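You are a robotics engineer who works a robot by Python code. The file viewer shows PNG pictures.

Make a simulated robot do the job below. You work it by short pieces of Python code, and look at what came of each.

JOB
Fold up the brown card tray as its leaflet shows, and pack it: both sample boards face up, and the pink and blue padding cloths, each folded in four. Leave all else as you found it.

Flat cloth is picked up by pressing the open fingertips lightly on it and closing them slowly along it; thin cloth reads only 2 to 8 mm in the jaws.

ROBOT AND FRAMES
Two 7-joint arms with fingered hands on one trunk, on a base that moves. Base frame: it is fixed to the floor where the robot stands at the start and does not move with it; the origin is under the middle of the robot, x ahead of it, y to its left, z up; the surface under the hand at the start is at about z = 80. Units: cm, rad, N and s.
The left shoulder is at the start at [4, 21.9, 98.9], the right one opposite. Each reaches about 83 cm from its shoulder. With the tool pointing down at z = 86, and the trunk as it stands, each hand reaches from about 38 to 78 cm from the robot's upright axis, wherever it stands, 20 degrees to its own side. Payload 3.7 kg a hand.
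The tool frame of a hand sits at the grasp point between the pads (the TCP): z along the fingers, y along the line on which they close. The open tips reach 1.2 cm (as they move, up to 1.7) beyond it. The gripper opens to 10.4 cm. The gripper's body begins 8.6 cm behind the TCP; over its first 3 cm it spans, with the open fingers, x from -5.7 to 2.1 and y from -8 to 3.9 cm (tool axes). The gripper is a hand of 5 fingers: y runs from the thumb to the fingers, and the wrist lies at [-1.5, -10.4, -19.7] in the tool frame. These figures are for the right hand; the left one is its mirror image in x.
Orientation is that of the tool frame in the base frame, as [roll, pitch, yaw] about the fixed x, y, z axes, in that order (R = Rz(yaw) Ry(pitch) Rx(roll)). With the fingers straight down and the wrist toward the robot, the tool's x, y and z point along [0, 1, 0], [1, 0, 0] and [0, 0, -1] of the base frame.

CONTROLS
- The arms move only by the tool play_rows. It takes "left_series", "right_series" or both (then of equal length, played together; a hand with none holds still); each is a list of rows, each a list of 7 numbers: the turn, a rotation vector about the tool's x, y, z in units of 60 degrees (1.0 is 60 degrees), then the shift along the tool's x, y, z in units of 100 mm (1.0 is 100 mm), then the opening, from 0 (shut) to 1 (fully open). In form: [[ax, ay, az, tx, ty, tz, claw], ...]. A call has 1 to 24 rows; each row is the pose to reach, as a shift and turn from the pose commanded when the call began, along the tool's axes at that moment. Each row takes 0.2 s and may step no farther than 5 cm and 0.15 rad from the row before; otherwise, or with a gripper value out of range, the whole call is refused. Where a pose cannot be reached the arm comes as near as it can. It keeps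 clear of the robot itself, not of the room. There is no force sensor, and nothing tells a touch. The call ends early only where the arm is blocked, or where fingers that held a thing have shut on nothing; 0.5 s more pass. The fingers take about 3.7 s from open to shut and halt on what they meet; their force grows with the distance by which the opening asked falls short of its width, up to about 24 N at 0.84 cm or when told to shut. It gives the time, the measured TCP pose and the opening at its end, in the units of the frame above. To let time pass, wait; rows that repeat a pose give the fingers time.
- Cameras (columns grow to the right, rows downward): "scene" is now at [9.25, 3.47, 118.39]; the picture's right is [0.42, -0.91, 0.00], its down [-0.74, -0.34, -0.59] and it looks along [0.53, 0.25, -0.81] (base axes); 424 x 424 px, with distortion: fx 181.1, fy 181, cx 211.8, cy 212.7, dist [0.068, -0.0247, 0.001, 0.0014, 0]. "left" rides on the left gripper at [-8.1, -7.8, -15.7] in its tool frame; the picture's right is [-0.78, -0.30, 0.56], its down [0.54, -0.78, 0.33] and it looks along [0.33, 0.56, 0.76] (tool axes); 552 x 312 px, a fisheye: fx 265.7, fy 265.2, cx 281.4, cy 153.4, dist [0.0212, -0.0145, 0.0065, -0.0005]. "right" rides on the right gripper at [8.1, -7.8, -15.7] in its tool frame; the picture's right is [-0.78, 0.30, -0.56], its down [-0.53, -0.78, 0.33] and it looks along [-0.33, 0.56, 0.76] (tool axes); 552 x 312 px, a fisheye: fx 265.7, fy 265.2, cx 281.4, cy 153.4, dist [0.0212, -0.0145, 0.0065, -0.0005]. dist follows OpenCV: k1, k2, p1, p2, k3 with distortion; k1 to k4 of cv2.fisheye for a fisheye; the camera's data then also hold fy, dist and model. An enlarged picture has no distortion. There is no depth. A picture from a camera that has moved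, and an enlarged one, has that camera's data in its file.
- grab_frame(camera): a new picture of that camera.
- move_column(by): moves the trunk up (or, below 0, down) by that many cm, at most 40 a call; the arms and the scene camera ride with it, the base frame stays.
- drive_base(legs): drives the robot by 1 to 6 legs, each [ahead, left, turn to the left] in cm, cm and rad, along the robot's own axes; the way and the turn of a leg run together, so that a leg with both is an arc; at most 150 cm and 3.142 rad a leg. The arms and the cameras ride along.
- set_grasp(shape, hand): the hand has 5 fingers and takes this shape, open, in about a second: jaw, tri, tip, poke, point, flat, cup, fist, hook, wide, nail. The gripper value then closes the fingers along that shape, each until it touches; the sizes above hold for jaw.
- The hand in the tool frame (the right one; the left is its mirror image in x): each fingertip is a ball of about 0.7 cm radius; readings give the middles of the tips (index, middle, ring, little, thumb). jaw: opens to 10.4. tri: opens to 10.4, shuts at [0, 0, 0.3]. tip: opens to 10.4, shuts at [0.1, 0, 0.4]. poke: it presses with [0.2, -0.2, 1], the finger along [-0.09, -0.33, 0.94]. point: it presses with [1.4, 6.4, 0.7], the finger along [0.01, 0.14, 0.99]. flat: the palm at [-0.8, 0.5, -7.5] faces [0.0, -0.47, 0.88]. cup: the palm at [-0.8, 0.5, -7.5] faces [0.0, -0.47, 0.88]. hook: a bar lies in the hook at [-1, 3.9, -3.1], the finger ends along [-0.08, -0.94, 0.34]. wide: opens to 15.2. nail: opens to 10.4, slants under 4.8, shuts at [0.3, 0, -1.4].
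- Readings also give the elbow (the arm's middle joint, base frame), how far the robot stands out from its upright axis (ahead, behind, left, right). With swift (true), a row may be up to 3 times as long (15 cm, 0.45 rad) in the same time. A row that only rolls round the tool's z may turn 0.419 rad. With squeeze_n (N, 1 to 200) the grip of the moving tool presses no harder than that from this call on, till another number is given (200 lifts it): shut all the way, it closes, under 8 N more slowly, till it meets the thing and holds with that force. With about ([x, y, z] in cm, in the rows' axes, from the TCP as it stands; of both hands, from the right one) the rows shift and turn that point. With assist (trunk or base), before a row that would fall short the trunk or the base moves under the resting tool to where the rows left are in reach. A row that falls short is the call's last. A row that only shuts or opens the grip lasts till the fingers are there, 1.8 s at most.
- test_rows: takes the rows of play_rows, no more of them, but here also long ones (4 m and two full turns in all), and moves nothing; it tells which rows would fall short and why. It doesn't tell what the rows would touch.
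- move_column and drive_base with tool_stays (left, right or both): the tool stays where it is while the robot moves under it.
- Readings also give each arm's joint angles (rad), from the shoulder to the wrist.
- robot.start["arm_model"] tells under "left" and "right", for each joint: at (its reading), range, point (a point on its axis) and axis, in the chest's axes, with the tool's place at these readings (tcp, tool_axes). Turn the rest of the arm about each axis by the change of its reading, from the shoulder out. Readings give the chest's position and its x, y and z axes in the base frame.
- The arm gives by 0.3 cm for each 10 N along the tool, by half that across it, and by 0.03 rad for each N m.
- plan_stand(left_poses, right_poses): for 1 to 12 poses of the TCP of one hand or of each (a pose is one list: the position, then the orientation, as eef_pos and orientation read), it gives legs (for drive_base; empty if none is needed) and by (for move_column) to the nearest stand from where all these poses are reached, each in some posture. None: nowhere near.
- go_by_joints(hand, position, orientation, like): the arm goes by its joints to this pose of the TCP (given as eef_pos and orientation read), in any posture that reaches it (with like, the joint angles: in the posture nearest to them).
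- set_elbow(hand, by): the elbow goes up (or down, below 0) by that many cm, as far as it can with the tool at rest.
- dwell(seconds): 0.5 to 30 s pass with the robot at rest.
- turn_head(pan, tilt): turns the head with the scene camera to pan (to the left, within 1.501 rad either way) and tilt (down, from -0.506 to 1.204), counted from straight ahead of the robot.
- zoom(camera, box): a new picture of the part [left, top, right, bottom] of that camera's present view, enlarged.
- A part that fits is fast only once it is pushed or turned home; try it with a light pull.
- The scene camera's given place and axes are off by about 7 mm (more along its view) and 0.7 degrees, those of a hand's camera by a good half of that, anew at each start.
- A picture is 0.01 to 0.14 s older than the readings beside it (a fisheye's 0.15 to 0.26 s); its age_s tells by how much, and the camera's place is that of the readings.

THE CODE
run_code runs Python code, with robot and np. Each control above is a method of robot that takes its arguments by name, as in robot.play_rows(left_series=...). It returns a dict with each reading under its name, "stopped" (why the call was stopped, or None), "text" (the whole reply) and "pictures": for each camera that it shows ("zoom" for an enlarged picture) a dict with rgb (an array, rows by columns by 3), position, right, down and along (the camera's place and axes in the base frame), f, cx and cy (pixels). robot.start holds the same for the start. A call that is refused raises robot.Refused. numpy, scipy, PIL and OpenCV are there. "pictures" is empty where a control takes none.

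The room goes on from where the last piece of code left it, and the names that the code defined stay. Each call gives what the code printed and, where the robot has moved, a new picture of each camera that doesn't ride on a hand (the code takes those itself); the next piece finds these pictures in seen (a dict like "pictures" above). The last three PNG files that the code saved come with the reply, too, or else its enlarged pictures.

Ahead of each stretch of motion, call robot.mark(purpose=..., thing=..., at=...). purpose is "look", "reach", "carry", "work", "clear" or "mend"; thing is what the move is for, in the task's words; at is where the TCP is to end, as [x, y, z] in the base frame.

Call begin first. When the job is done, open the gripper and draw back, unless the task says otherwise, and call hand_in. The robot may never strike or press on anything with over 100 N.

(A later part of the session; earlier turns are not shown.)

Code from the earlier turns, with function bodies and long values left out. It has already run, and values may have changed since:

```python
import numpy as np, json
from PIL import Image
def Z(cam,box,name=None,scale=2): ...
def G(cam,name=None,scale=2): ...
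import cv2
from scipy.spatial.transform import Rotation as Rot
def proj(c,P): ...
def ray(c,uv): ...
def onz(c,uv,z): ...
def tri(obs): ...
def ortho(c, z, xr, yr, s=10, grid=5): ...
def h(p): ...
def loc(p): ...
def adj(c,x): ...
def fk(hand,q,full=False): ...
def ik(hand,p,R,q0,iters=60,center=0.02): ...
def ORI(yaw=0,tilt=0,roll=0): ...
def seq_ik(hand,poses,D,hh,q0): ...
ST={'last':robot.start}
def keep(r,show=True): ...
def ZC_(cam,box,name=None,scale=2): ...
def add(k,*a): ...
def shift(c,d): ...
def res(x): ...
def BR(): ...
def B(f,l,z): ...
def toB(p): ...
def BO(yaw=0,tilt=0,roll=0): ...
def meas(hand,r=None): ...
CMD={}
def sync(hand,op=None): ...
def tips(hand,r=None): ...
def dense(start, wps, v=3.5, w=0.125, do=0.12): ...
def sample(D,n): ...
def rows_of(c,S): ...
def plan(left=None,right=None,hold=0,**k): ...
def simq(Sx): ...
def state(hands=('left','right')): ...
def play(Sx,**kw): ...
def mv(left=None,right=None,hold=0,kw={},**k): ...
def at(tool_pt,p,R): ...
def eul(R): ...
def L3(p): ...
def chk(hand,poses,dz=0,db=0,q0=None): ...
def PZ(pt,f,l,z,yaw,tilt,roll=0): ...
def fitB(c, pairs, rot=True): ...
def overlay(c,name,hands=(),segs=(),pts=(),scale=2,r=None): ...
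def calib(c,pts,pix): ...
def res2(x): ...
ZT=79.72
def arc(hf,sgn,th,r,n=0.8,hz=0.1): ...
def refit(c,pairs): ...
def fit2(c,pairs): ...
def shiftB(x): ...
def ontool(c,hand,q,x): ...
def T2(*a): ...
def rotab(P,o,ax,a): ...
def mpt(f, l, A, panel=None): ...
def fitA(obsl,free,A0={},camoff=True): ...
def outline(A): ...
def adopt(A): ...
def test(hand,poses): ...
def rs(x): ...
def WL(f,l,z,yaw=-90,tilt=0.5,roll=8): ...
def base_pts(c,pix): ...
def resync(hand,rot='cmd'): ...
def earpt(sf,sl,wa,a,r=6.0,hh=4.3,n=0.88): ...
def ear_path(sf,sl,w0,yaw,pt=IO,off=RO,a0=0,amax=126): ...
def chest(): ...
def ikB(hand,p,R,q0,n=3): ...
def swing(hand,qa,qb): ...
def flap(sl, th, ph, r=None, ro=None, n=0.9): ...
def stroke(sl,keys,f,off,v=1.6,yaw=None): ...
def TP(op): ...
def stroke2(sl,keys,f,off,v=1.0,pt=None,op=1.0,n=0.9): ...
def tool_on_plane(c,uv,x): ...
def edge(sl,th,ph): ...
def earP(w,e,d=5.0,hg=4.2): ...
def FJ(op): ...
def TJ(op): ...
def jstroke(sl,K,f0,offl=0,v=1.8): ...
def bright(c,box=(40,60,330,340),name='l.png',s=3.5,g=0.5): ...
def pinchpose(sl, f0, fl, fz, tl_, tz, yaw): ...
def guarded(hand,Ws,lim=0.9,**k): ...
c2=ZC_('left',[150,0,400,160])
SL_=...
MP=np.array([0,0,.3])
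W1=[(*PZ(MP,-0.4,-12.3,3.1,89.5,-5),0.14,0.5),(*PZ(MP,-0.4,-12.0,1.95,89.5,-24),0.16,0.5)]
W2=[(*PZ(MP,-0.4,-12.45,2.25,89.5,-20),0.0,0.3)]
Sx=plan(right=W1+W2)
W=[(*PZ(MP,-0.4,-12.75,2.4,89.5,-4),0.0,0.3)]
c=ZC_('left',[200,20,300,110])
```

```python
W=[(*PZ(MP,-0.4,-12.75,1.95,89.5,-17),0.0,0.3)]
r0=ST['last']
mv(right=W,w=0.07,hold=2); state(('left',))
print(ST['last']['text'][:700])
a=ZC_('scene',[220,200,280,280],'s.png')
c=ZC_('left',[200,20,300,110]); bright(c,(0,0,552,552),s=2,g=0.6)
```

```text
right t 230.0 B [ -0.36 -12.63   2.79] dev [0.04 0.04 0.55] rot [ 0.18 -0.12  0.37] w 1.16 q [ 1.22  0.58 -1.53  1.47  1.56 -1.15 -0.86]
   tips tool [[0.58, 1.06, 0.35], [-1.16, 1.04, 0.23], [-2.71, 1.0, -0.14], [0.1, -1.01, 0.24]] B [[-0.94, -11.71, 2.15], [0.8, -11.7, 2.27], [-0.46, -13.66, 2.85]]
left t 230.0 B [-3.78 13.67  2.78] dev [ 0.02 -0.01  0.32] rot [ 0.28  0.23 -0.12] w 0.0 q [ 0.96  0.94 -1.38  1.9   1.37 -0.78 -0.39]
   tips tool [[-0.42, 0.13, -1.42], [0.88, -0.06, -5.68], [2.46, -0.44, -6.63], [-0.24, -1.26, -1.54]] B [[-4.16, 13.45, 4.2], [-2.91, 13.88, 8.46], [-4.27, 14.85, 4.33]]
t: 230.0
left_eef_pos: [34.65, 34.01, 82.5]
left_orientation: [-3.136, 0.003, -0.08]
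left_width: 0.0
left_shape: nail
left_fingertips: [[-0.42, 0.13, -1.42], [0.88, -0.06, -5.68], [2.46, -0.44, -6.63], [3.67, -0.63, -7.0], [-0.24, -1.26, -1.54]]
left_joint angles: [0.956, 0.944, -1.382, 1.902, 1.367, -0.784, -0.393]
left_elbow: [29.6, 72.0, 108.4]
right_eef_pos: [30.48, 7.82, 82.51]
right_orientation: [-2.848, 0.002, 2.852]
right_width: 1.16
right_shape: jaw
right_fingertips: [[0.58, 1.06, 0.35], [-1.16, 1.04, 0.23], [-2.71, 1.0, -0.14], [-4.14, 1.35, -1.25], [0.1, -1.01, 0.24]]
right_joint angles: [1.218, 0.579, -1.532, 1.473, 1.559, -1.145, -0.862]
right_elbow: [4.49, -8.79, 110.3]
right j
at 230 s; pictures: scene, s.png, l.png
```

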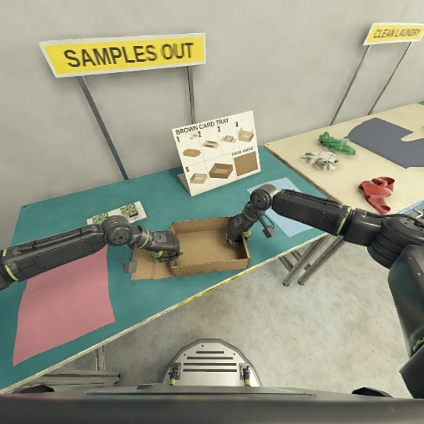

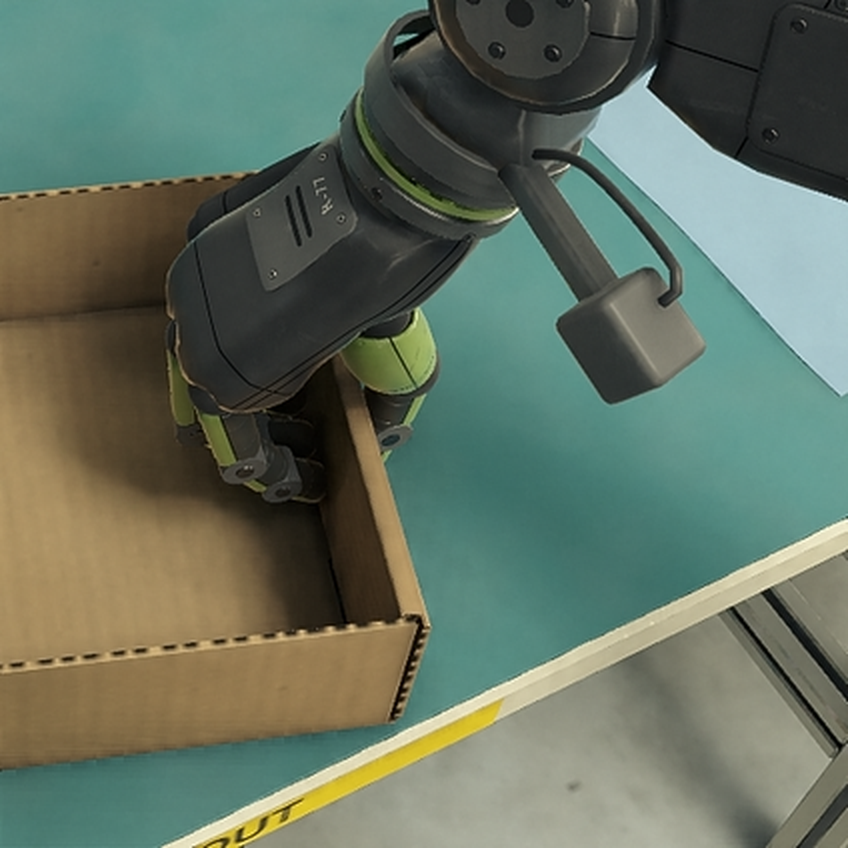

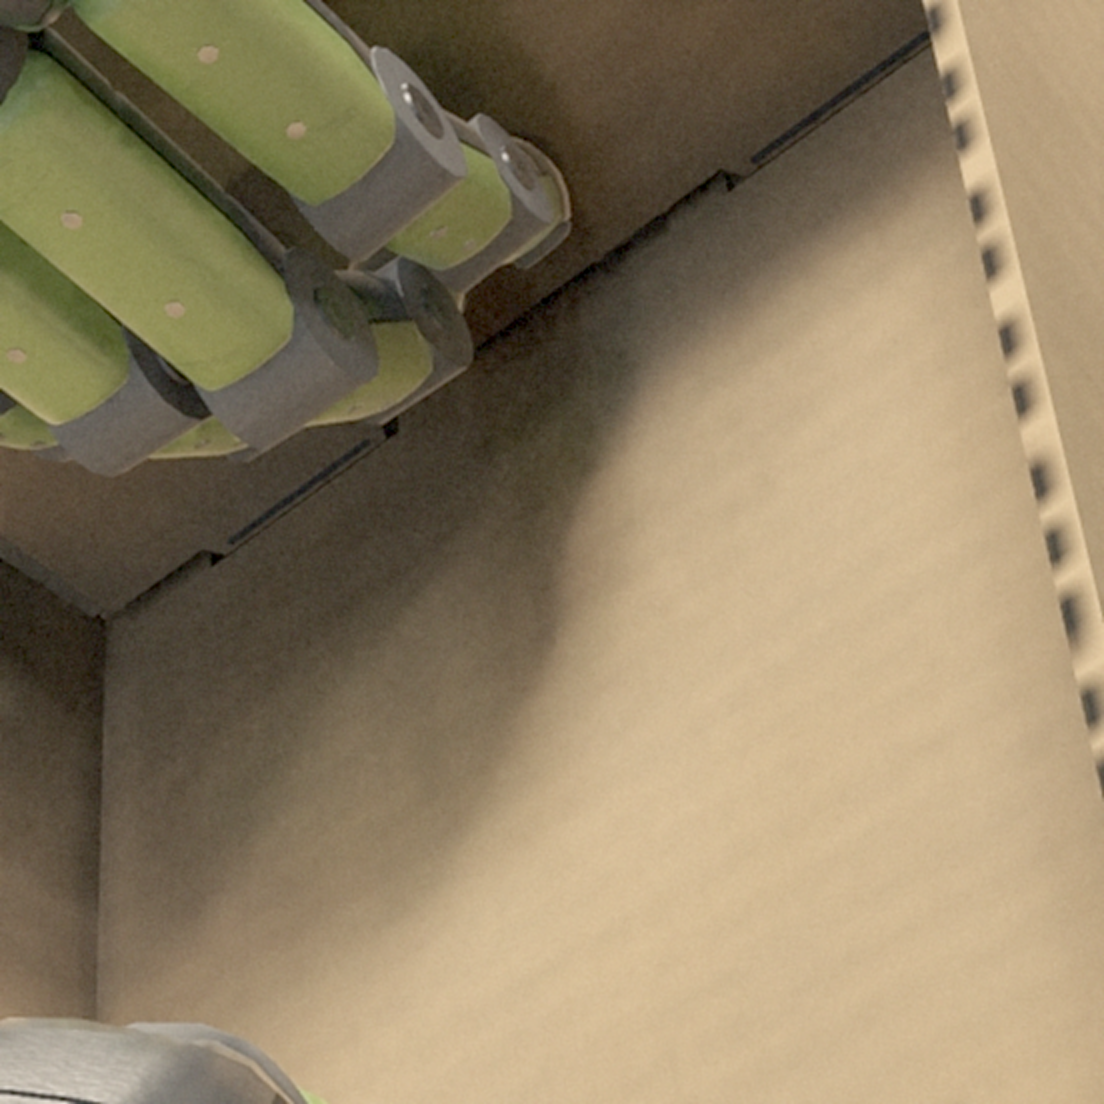

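```python
print(r0['text'][700:]); print('-----'); print(ST['last']['text'][700:]); print([k for k in ST['last'].keys()])
c=ZC_('left',[255,25,300,60]); bright(c,(0,0,552,552),'l.png',s=2,g=0.6)
c=ZC_('left',[200,55,245,90]); bright(c,(0,0,552,552),'r.png',s=2,g=0.6)
a=ZC_('scene',[232,238,256,268]); bright(a,(0,0,424,424),'s.png',s=2,g=0.6)
```

```text
oints allow a turn about the tool's z of: [3.491, -2.094]
trunk travel left (down, up): [-43.6, 3.6]
robot x, y, heading: [-7.77, 37.87, -0.416]
stands out: [55.0, 32.0, 53.0, 47.0]
chest position: [-7.77, 37.57, 119.81]
chest axes: [[0.9166, -0.3997, -0.0017], [0.3997, 0.9166, 0.0001], [0.0015, -0.0008, 1.0]]
head pan, tilt: [0.002, 0.848]
-----
oints allow a turn about the tool's z of: [2.269, -2.269]
trunk travel left (down, up): [-43.6, 3.6]
robot x, y, heading: [-7.78, 37.87, -0.416]
stands out: [54.0, 32.0, 53.0, 44.0]
chest position: [-7.86, 37.62, 119.73]
chest axes: [[0.9166, -0.3999, -0.0008], [0.3999, 0.9166, -0.0001], [0.0008, -0.0002, 1.0]]
head pan, tilt: [0.002, 0.848]
['stopped', 'text', 't', 'left_eef_pos', 'left_orientation', 'left_width', 'left_shape', 'left_fingertips', 'left_joint angles', 'left_elbow', 'right_eef_pos', 'right_orientation', 'right_width', 'right_shape', 'right_fingertips', 'right_joint angles', 'right_elbow', "right joints allow a turn about the tool's z of", 'trunk travel left (down, up)', 'robot x, y, heading', 'stands out', 'chest position', 'chest axes', 'head pan, tilt', 'pictures']
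at 230 s; pictures: l.png, r.png, s.png
```

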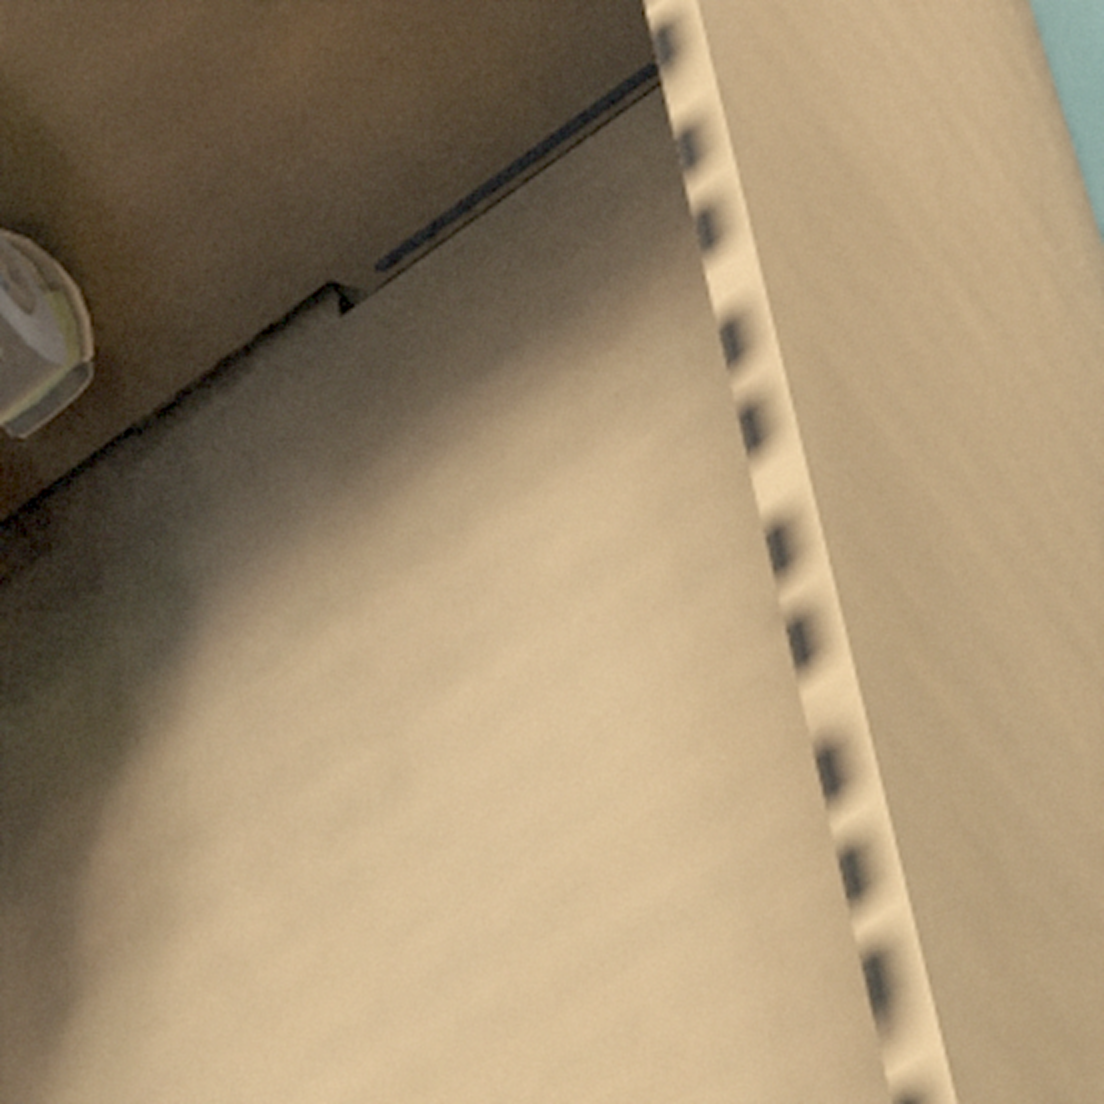

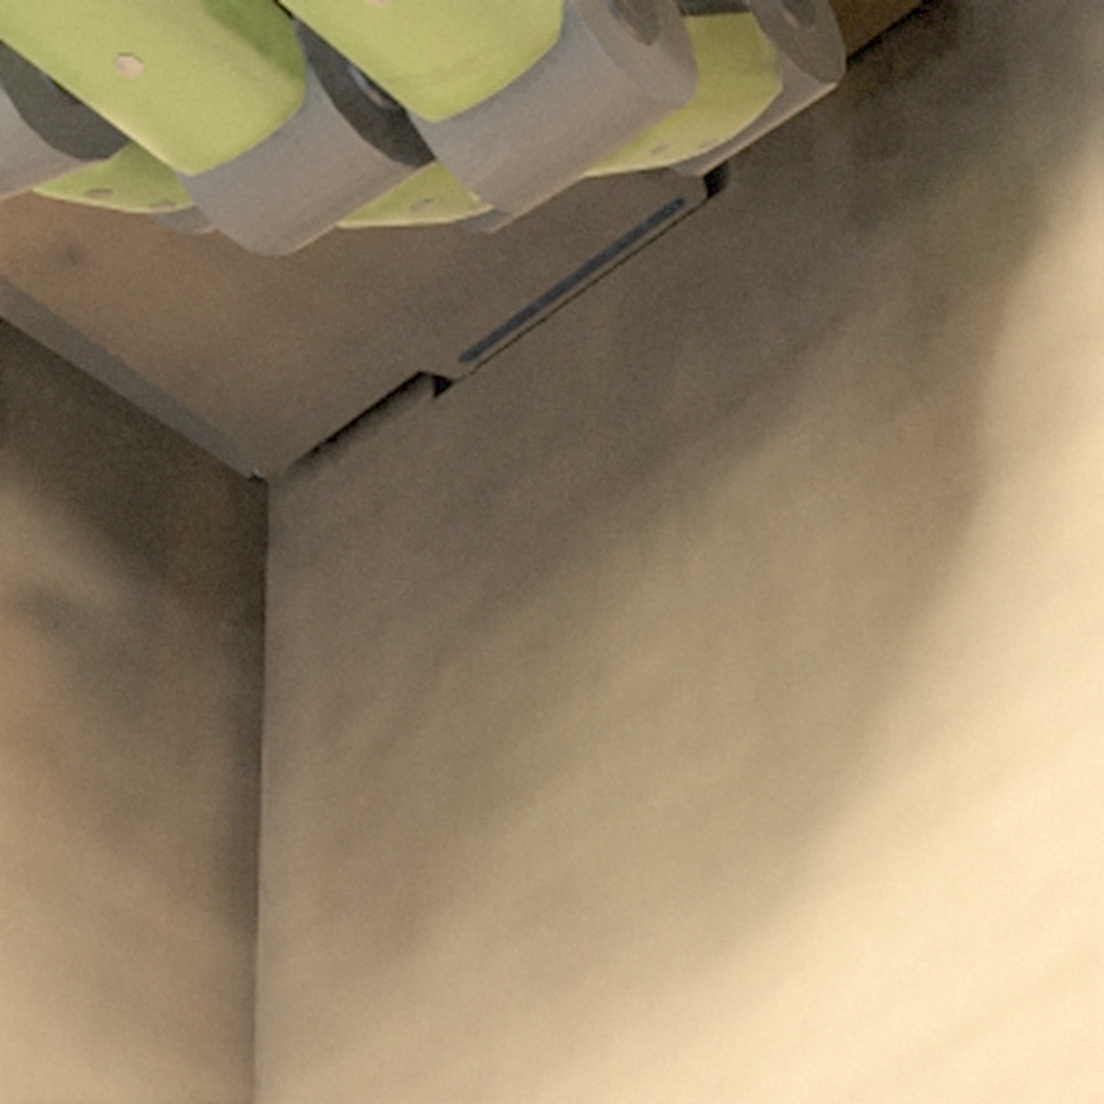

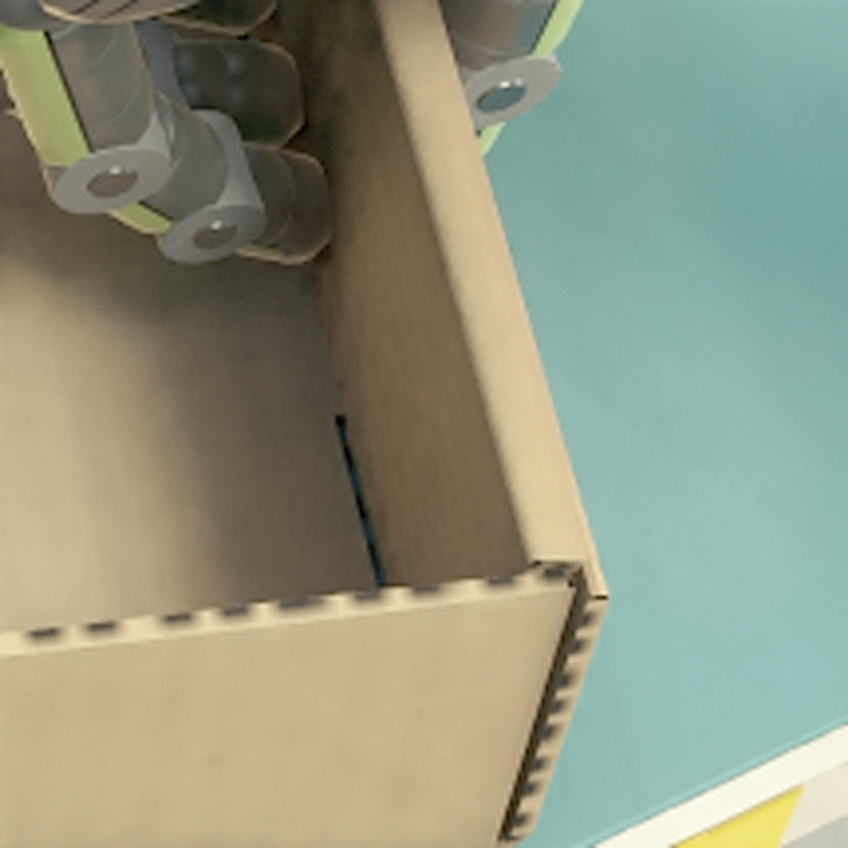

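```python
W=[(*PZ(MP,-0.4,-12.65,2.6,89.5,-14),0.22,0.3)]
robot.mark(purpose='work',thing='right inner wall, check that the tabs hold',at=[float(x) for x in W[-1][0]])
mv(right=W,do=0.055,hold=1)
c=ZC_('left',[200,20,300,110]); bright(c,(0,0,552,552),'l.png',s=2,g=0.6)
a=ZC_('scene',[232,238,256,268]); bright(a,(0,0,424,424),'s.png',s=2,g=0.6)
```

```text
right t 232.2 B [ -0.35 -12.57   2.85] dev [ 0.05  0.01 -0.04] rot [-0.3  -0.11  0.2 ] w 2.26 q [ 1.2   0.6  -1.51  1.48  1.59 -1.13 -0.89]
   tips tool [[0.59, 1.85, 0.44], [-1.17, 1.78, 0.37], [-2.79, 1.81, -0.01], [0.05, -1.93, 0.32]] B [[-0.92, -10.88, 1.97], [0.83, -10.94, 2.05], [-0.41, -14.52, 3.02]]
at 232 s; pictures: scene, l.png, s.png
```

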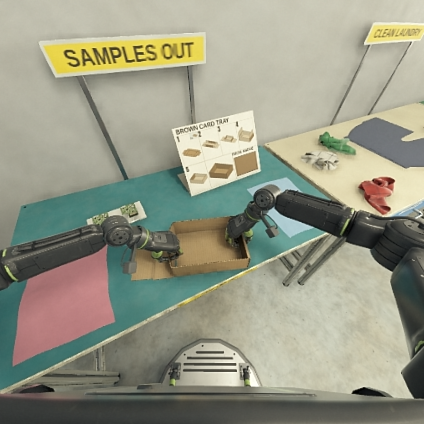

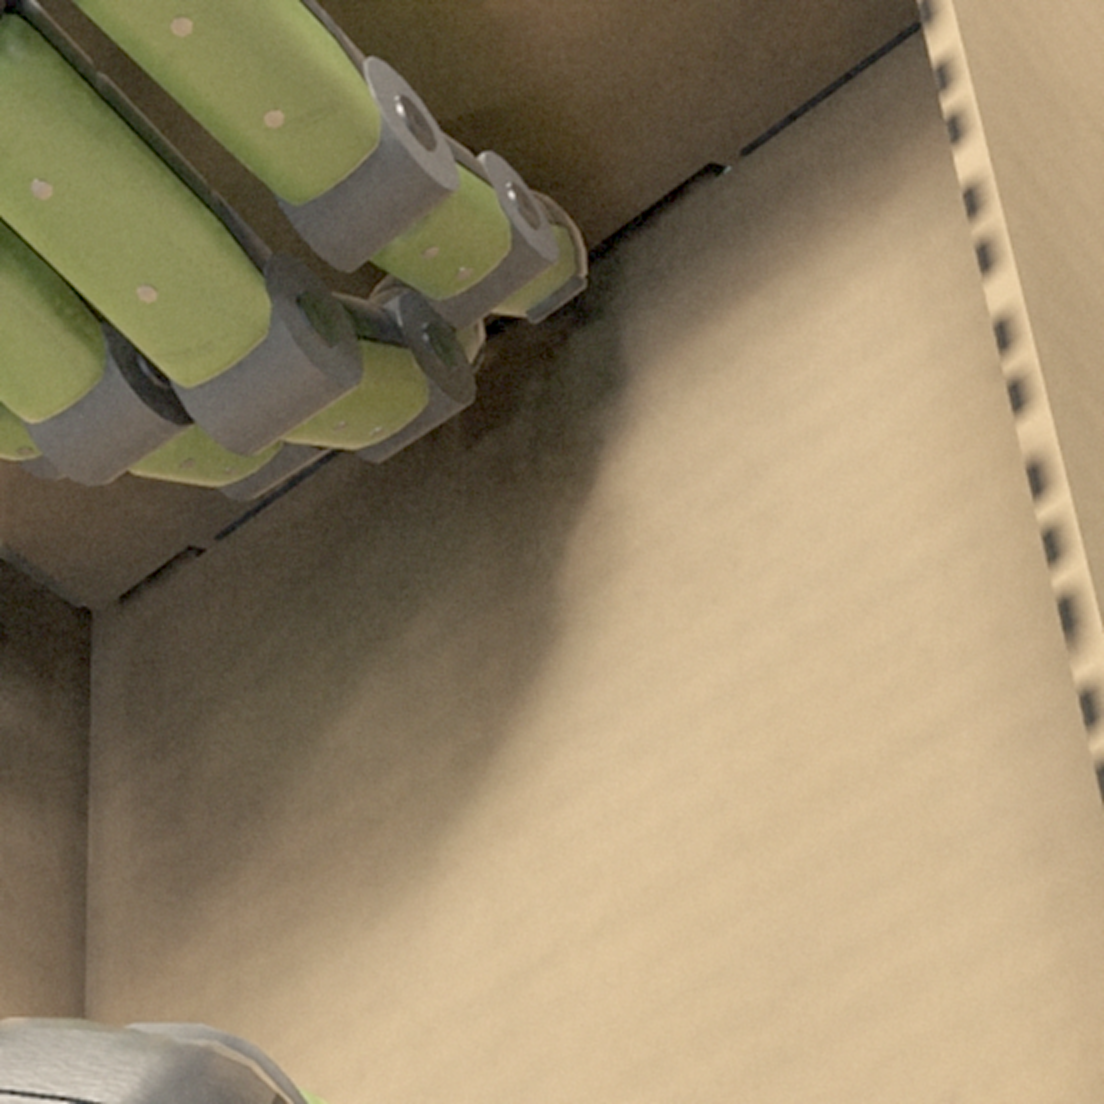

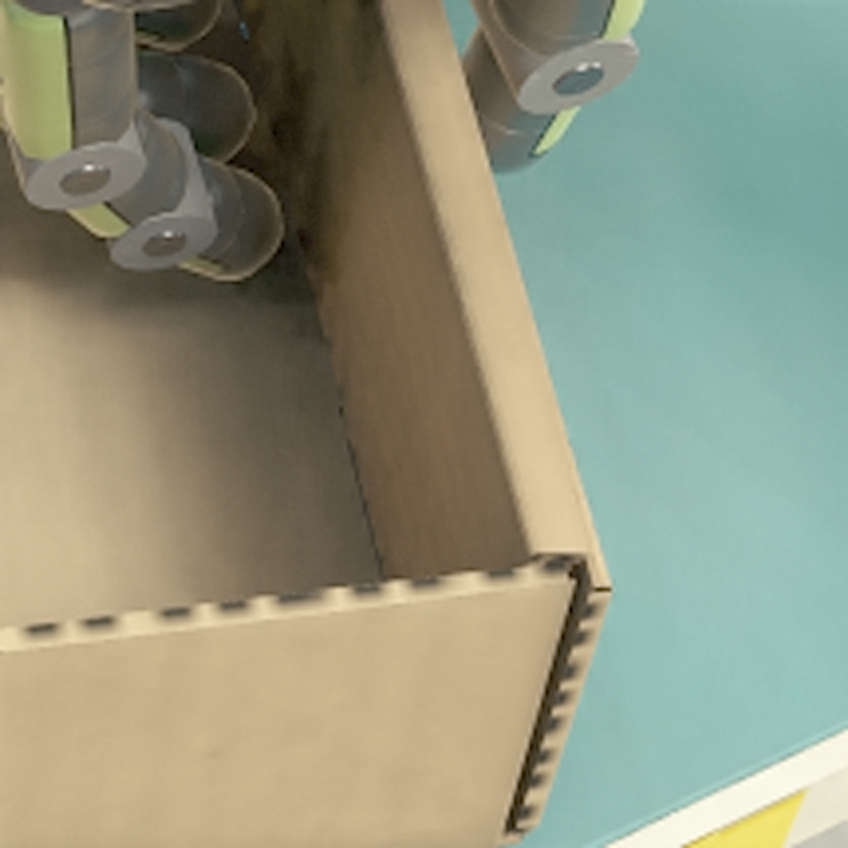

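```python
pR,RR=PZ(MP,-0.4,-12.6,3.0,89.5,8)
WR=[(*PZ(MP,-0.4,-12.6,2.9,89.5,2),0.16,1.0),(pR,RR,0.0,1.0)]
def TPL(op): t=TP(op).copy(); t[0]*=-1; return t
pl,Rl=CMD['left'][0].copy(),CMD['left'][1]
WLf=[(pl+[0,0,0.5],Rl,0.14,1.0),(pl+[0,0,4.8],Rl,0.3,2.0),(*PZ(TPL(.5),0.5,25,9.5,-85,18),0.47),(*PZ(TPL(.55),3.5,31,4.5,-88,32),0.55)]
SL=plan(left=WLf,do=0.06)['left']; SR=plan(right=WR,do=0.055,hold=2)['right']
print(len(SL),len(SR))
# tip the tray about its right bottom edge while sliding it in from the table's edge
piv=B(0,-12.95,0); ax=BR()[:,0]
def tipped(deg,df):
    Q=Rot.from_rotvec(ax*np.radians(deg)).as_matrix(); return piv+Q@(pR-piv)+ax*df+[0,0,0.1],Q@RR
print(toB(piv+Rot.from_rotvec(ax*np.radians(7)).as_matrix()@(B(0,26.8,0)-piv)))
n=max(len(SL),len(SR)); SL+=[SL[-1]]*(n-len(SL)); SR+=[SR[-1]]*(n-len(SR))
Sx={'left':SL,'right':SR}; simq(Sx)
robot.mark(purpose='reach',thing='right end wall (right hand) and left end flap (left hand)',at=[float(x) for x in WLf[-1][0]])
play(Sx); state()
robot.mark(purpose='work',thing='tray, tipped so the left flap lifts off the table',at=[float(x) for x in tipped(7.5,3.5)[0]])
mv(right=[(*tipped(3,0.3),0.0,0.8),(*tipped(7.5,3.5),0.0,1.0)],w=0.03)
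a=ZC_('scene',[130,175,290,325],'s.png')
b=ZC_('right',[60,0,400,312],'r.png')
c=ZC_('left',[150,0,500,312],'l.png')
```

```text
11 8
[-0.   26.5   4.84]
left 11 min margin 0.49 at 10 [ 0.59  0.93 -0.72  1.14  2.34 -1.32 -1.73]
right 11 min margin 0.80 at 10 [ 0.9   0.66 -1.09  1.37  1.8  -1.18 -1.26]
left t 235.1 B [ 3.68 27.36  5.4 ] dev [-0.05  0.04 -0.05] rot [-0.02  0.34  0.26] w 5.68 q [ 0.7   1.   -0.97  1.16  2.52 -1.24 -1.8 ]
   tips tool [[0.0, 3.6, -0.68], [0.94, -0.43, -4.69], [2.64, -0.64, -5.46], [-0.03, -3.66, -0.78]] B [[3.8, 24.67, 7.88], [4.53, 30.24, 9.14], [3.51, 30.87, 4.12]]
right t 235.1 B [ -0.37 -12.65   3.26] dev [ 0.03 -0.01 -0.04] rot [-0.23 -0.11  0.37] w 0.84 q [ 1.03  0.7  -1.32  1.38  1.96 -1.06 -1.31]
   tips tool [[0.59, 1.08, 0.41], [-1.02, 1.13, 0.32], [-2.84, 1.06, -0.01], [0.09, -0.72, 0.17]] B [[-0.96, -11.53, 3.0], [0.65, -11.49, 3.1], [-0.46, -13.34, 2.99]]
right t 236.5 B [  3.17 -13.11   3.35] dev [ 0.07 -0.03 -0.06] rot [-0.11  0.05 -0.03] w 0.81 q [ 1.    0.6  -1.22  1.11  2.09 -1.18 -1.51]
   tips tool [[0.91, 1.05, 0.39], [-0.96, 1.11, 0.26], [-2.68, 0.95, -0.01], [0.22, -0.82, 0.07]] B [[2.27, -11.98, 3.25], [4.14, -11.98, 3.39], [2.94, -13.88, 3.07]]
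at 236 s; pictures: scene, s.png, r.png, l.png
```

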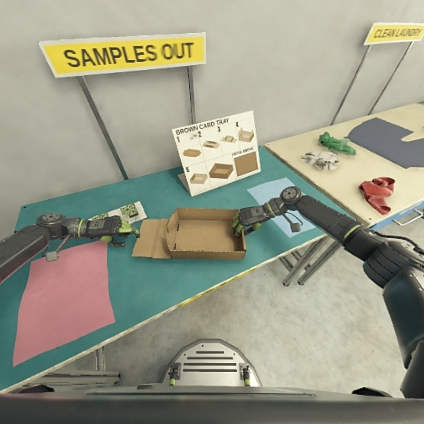

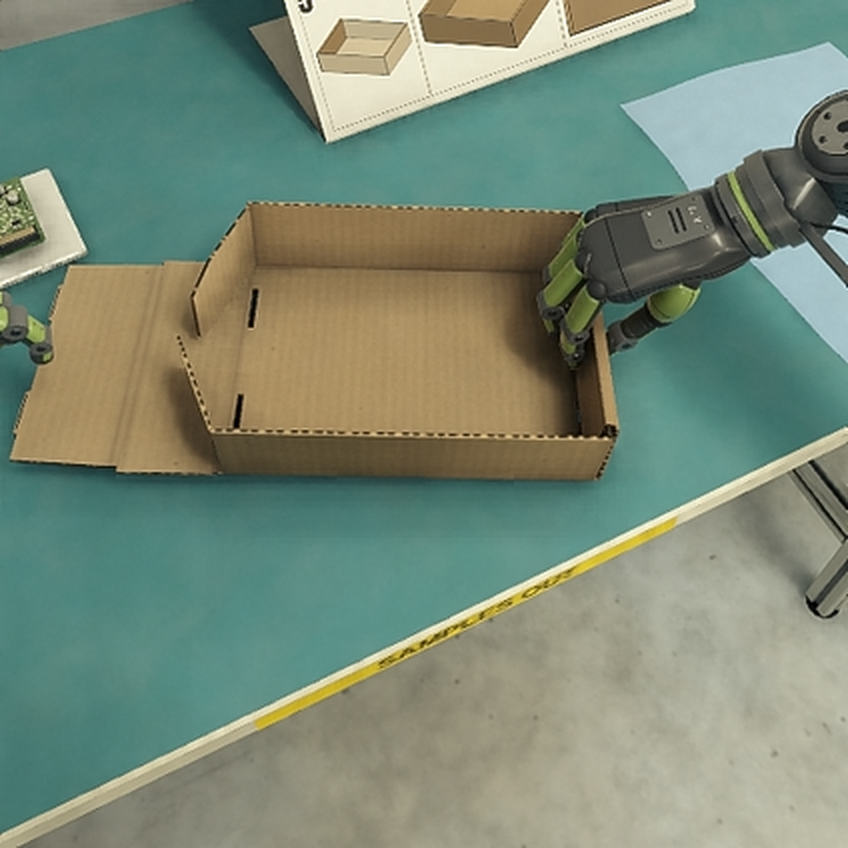

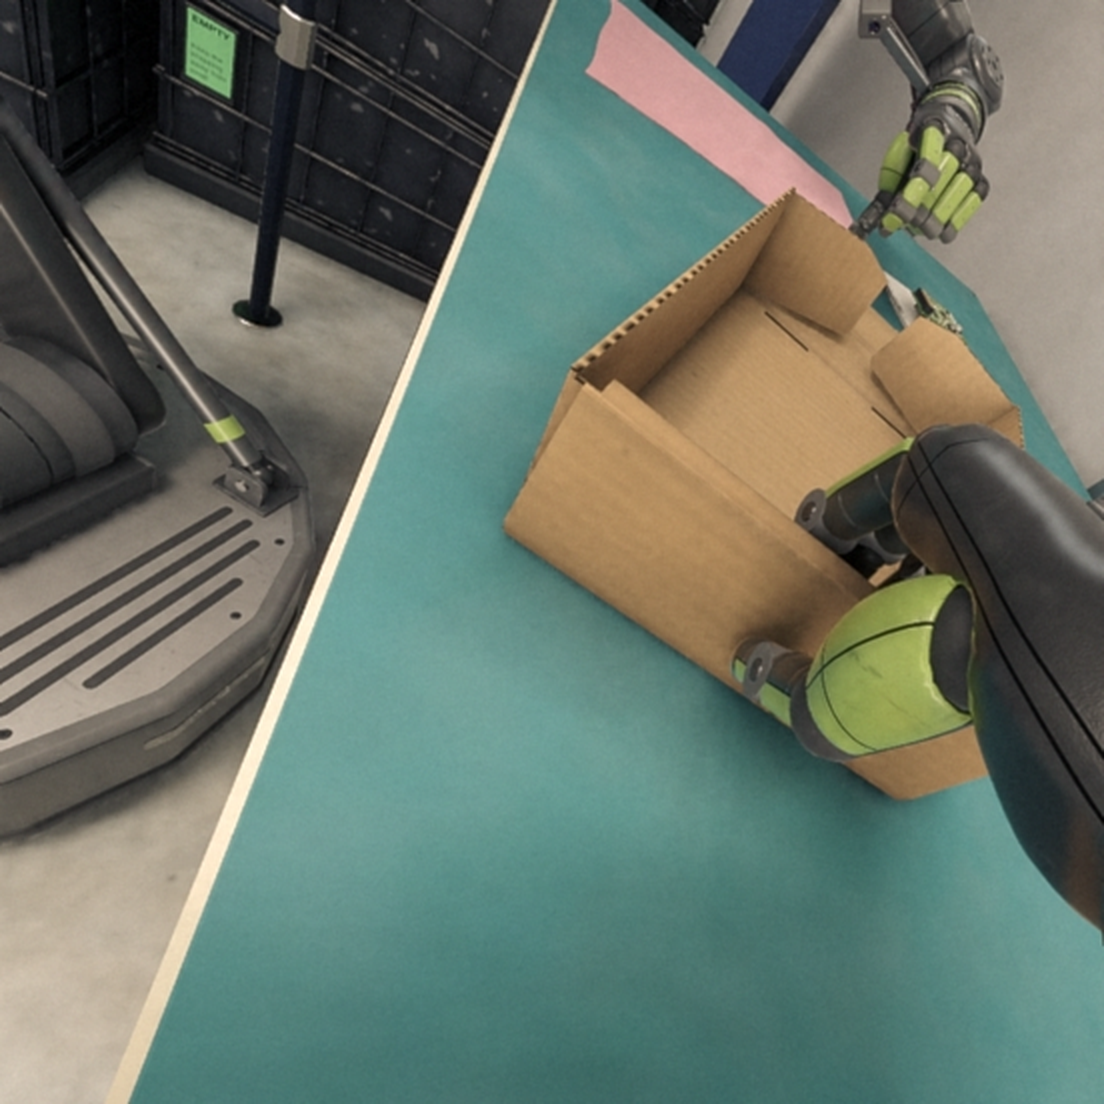

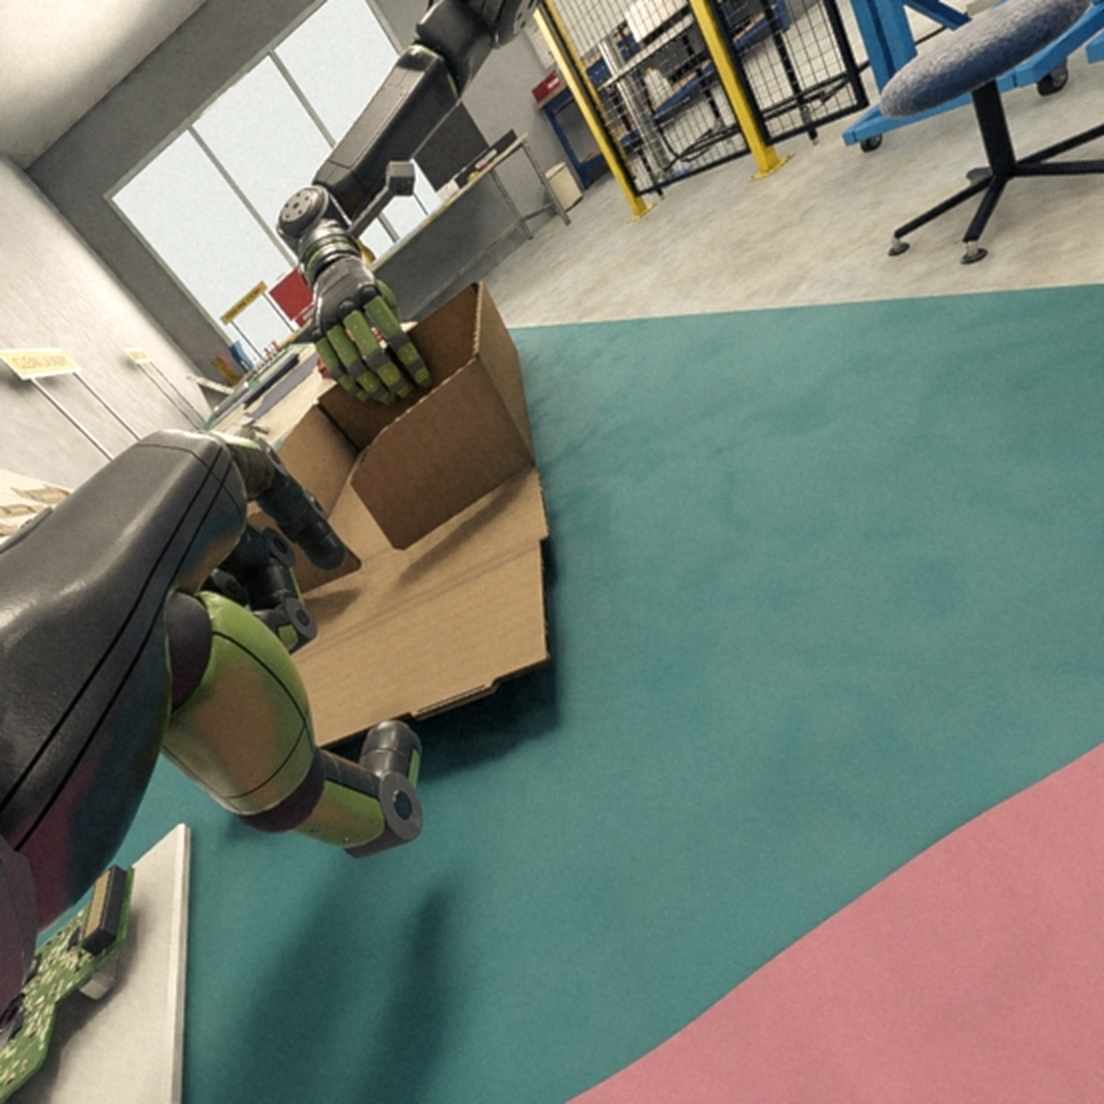

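```python
obs=[((-15.65,12.55,'wall'),a,(214,432)),((15.65,12.55,'wall'),a,(249,203)),((-8.3,26.83,'end'),a,(10,460)),((8.3,26.83,'end'),a,(69,266)),((-9.05,19.69,'end'),a,(117,471)),((9.05,19.69,'end'),a,(164,262)),((-9.05,-12.81,'end'),a,(598,480)),((-9.05,-19.69,'end'),a,(618,433)),((9,12.55,'base'),a,(255,266)),((-13.9,20.95,'ear'),a,(179,337)),((13.9,20.95,'ear'),a,(192,296)),
((-15.65,12.55,'wall'),b,(793,189)),((-15.65,-12.55,'wall'),b,(573,369)),((-9.05,-12.81,'end'),b,(503,526)),((9.05,-12.81,'end'),b,(902,800)),((-9,12.55,'base'),b,(742,287)),((15.65,12.55,'wall'),b,(1018,407)),((-13.9,20.95,'ear'),b,(886,284)),((13.9,20.95,'ear'),b,(872,360)),
((-8.3,26.83,'end'),c,(548,657)),((-9.05,19.69,'end'),c,(547,537)),((-9,12.55,'base'),c,(535,467)),((-15.65,12.55,'wall'),c,(476,357)),((-13.9,20.95,'ear'),c,(351,484)),((-15.65,-12.55,'wall'),c,(477,284))]
A2=fitA(obs,['f','l','z','yaw','roll','pitch','wN','wF','oL','eLN','eLF'],dict(f=3.5,l=0,z=1,yaw=0,roll=5,wN=86,wF=86,oR=90,iR=180,eRN=90,eRF=90,eLN=63,eLF=63,oL=0))
print([toB(mpt(f_,l_,A2,p_)).round(2) for f_,l_,p_ in[(0,26.83,'end'),(-8.3,26.83,'end'),(8.3,26.83,'end'),(0,12.8,'base'),(0,-12.8,'base')]])
overlay(c,'l.png',('left',),outline(A2))
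```

```text
{'f': 4.86, 'l': -0.12, 'z': 0.5, 'yaw': -6.63, 'roll': 2.37, 'wN': 85.24, 'wF': 85.98, 'oR': 90.0, 'iR': 180.0, 'eRN': 90.0, 'eRF': 90.0, 'eLN': 66.54, 'eLF': 69.02, 'oL': 0.86, 'pitch': -0.4} rms 4.5 off [[-0.01, 0.0, 0.09], [0.15, 0.07, 0.09], [-0.13, -0.07, -0.3]]
[array([ 7.94, 26.49,  1.98]), array([-0.3 , 27.45,  1.92]), array([16.19, 25.53,  2.04]), array([ 6.33, 12.58,  1.19]), array([  3.38, -12.83,   0.13])]
at 236 s; pictures: l.png
```

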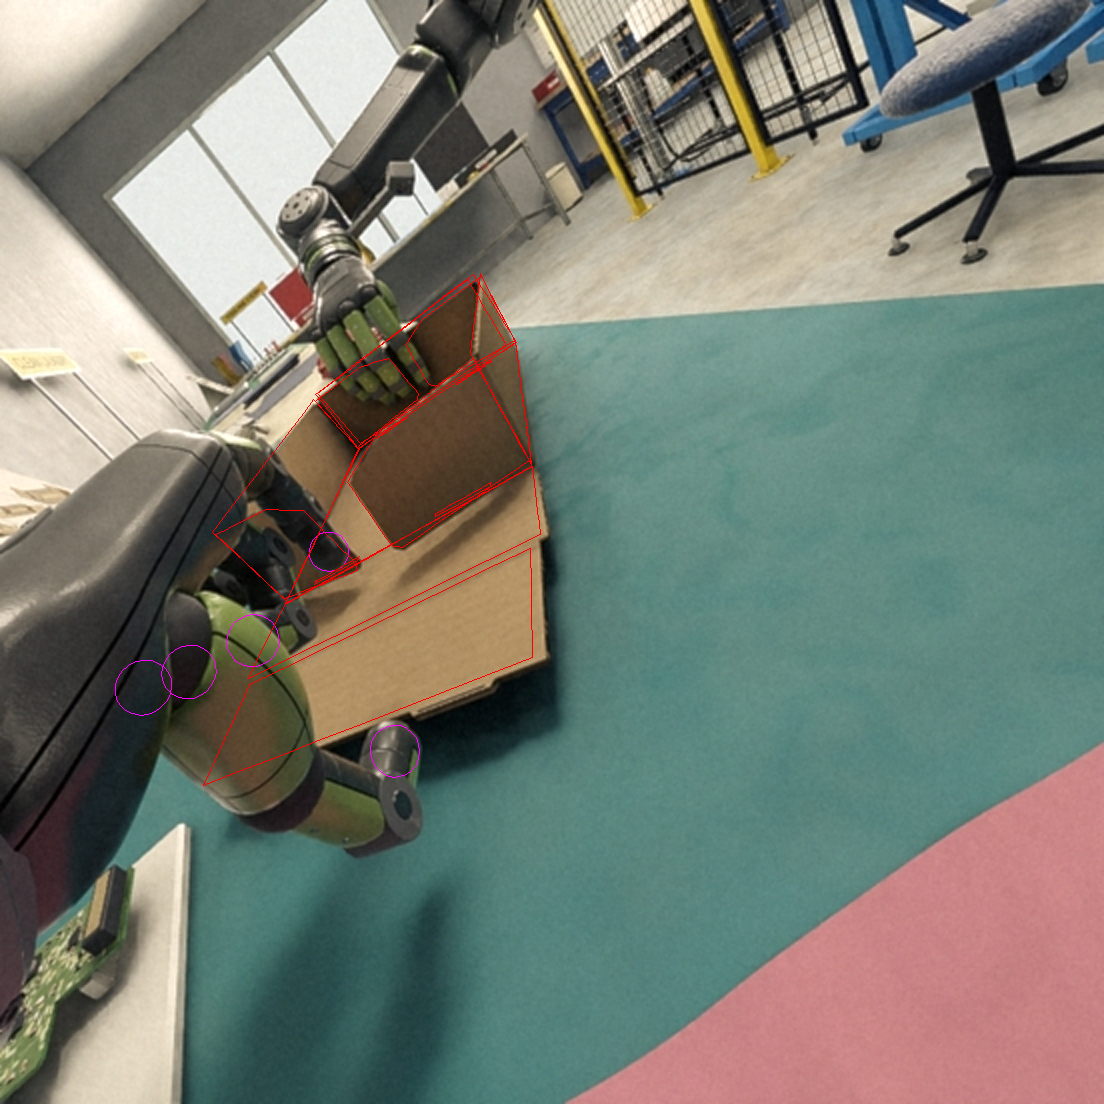

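```python
p0,R0_=CMD['right'][0].copy(),CMD['right'][1].copy()
piv=B(3.1,-12.95,0)
Q=Rot.from_rotvec([0,0,np.radians(7)]).as_matrix()@Rot.from_rotvec(ax*np.radians(4.5)).as_matrix()
W=[(piv+Q@(p0-piv)+[0,0,0.1],Q@R0_,0.0,0.8)]
robot.mark(purpose='work',thing='tray, tipped so the left flap lifts off the table',at=[float(x) for x in W[-1][0]])
mv(right=W,w=0.035)
a=ZC_('scene',[130,175,290,325],'s.png')
b=ZC_('right',[60,0,400,312],'r.png')
c=ZC_('left',[150,0,500,312],'l.png')
```

```text
right t 238.4 B [  3.21 -13.42   3.43] dev [ 0.06 -0.08 -0.06] rot [ 0.12 -0.26  0.3 ] w 0.84 q [ 1.01  0.52 -1.18  0.91  2.15 -1.37 -1.71]
   tips tool [[0.78, 1.08, 0.35], [-0.96, 1.11, 0.26], [-2.68, 0.95, -0.01], [0.22, -0.82, 0.07]] B [[2.3, -12.38, 3.47], [4.03, -12.18, 3.57], [3.08, -14.18, 3.08]]
at 238 s; pictures: scene, s.png, r.png, l.png
```

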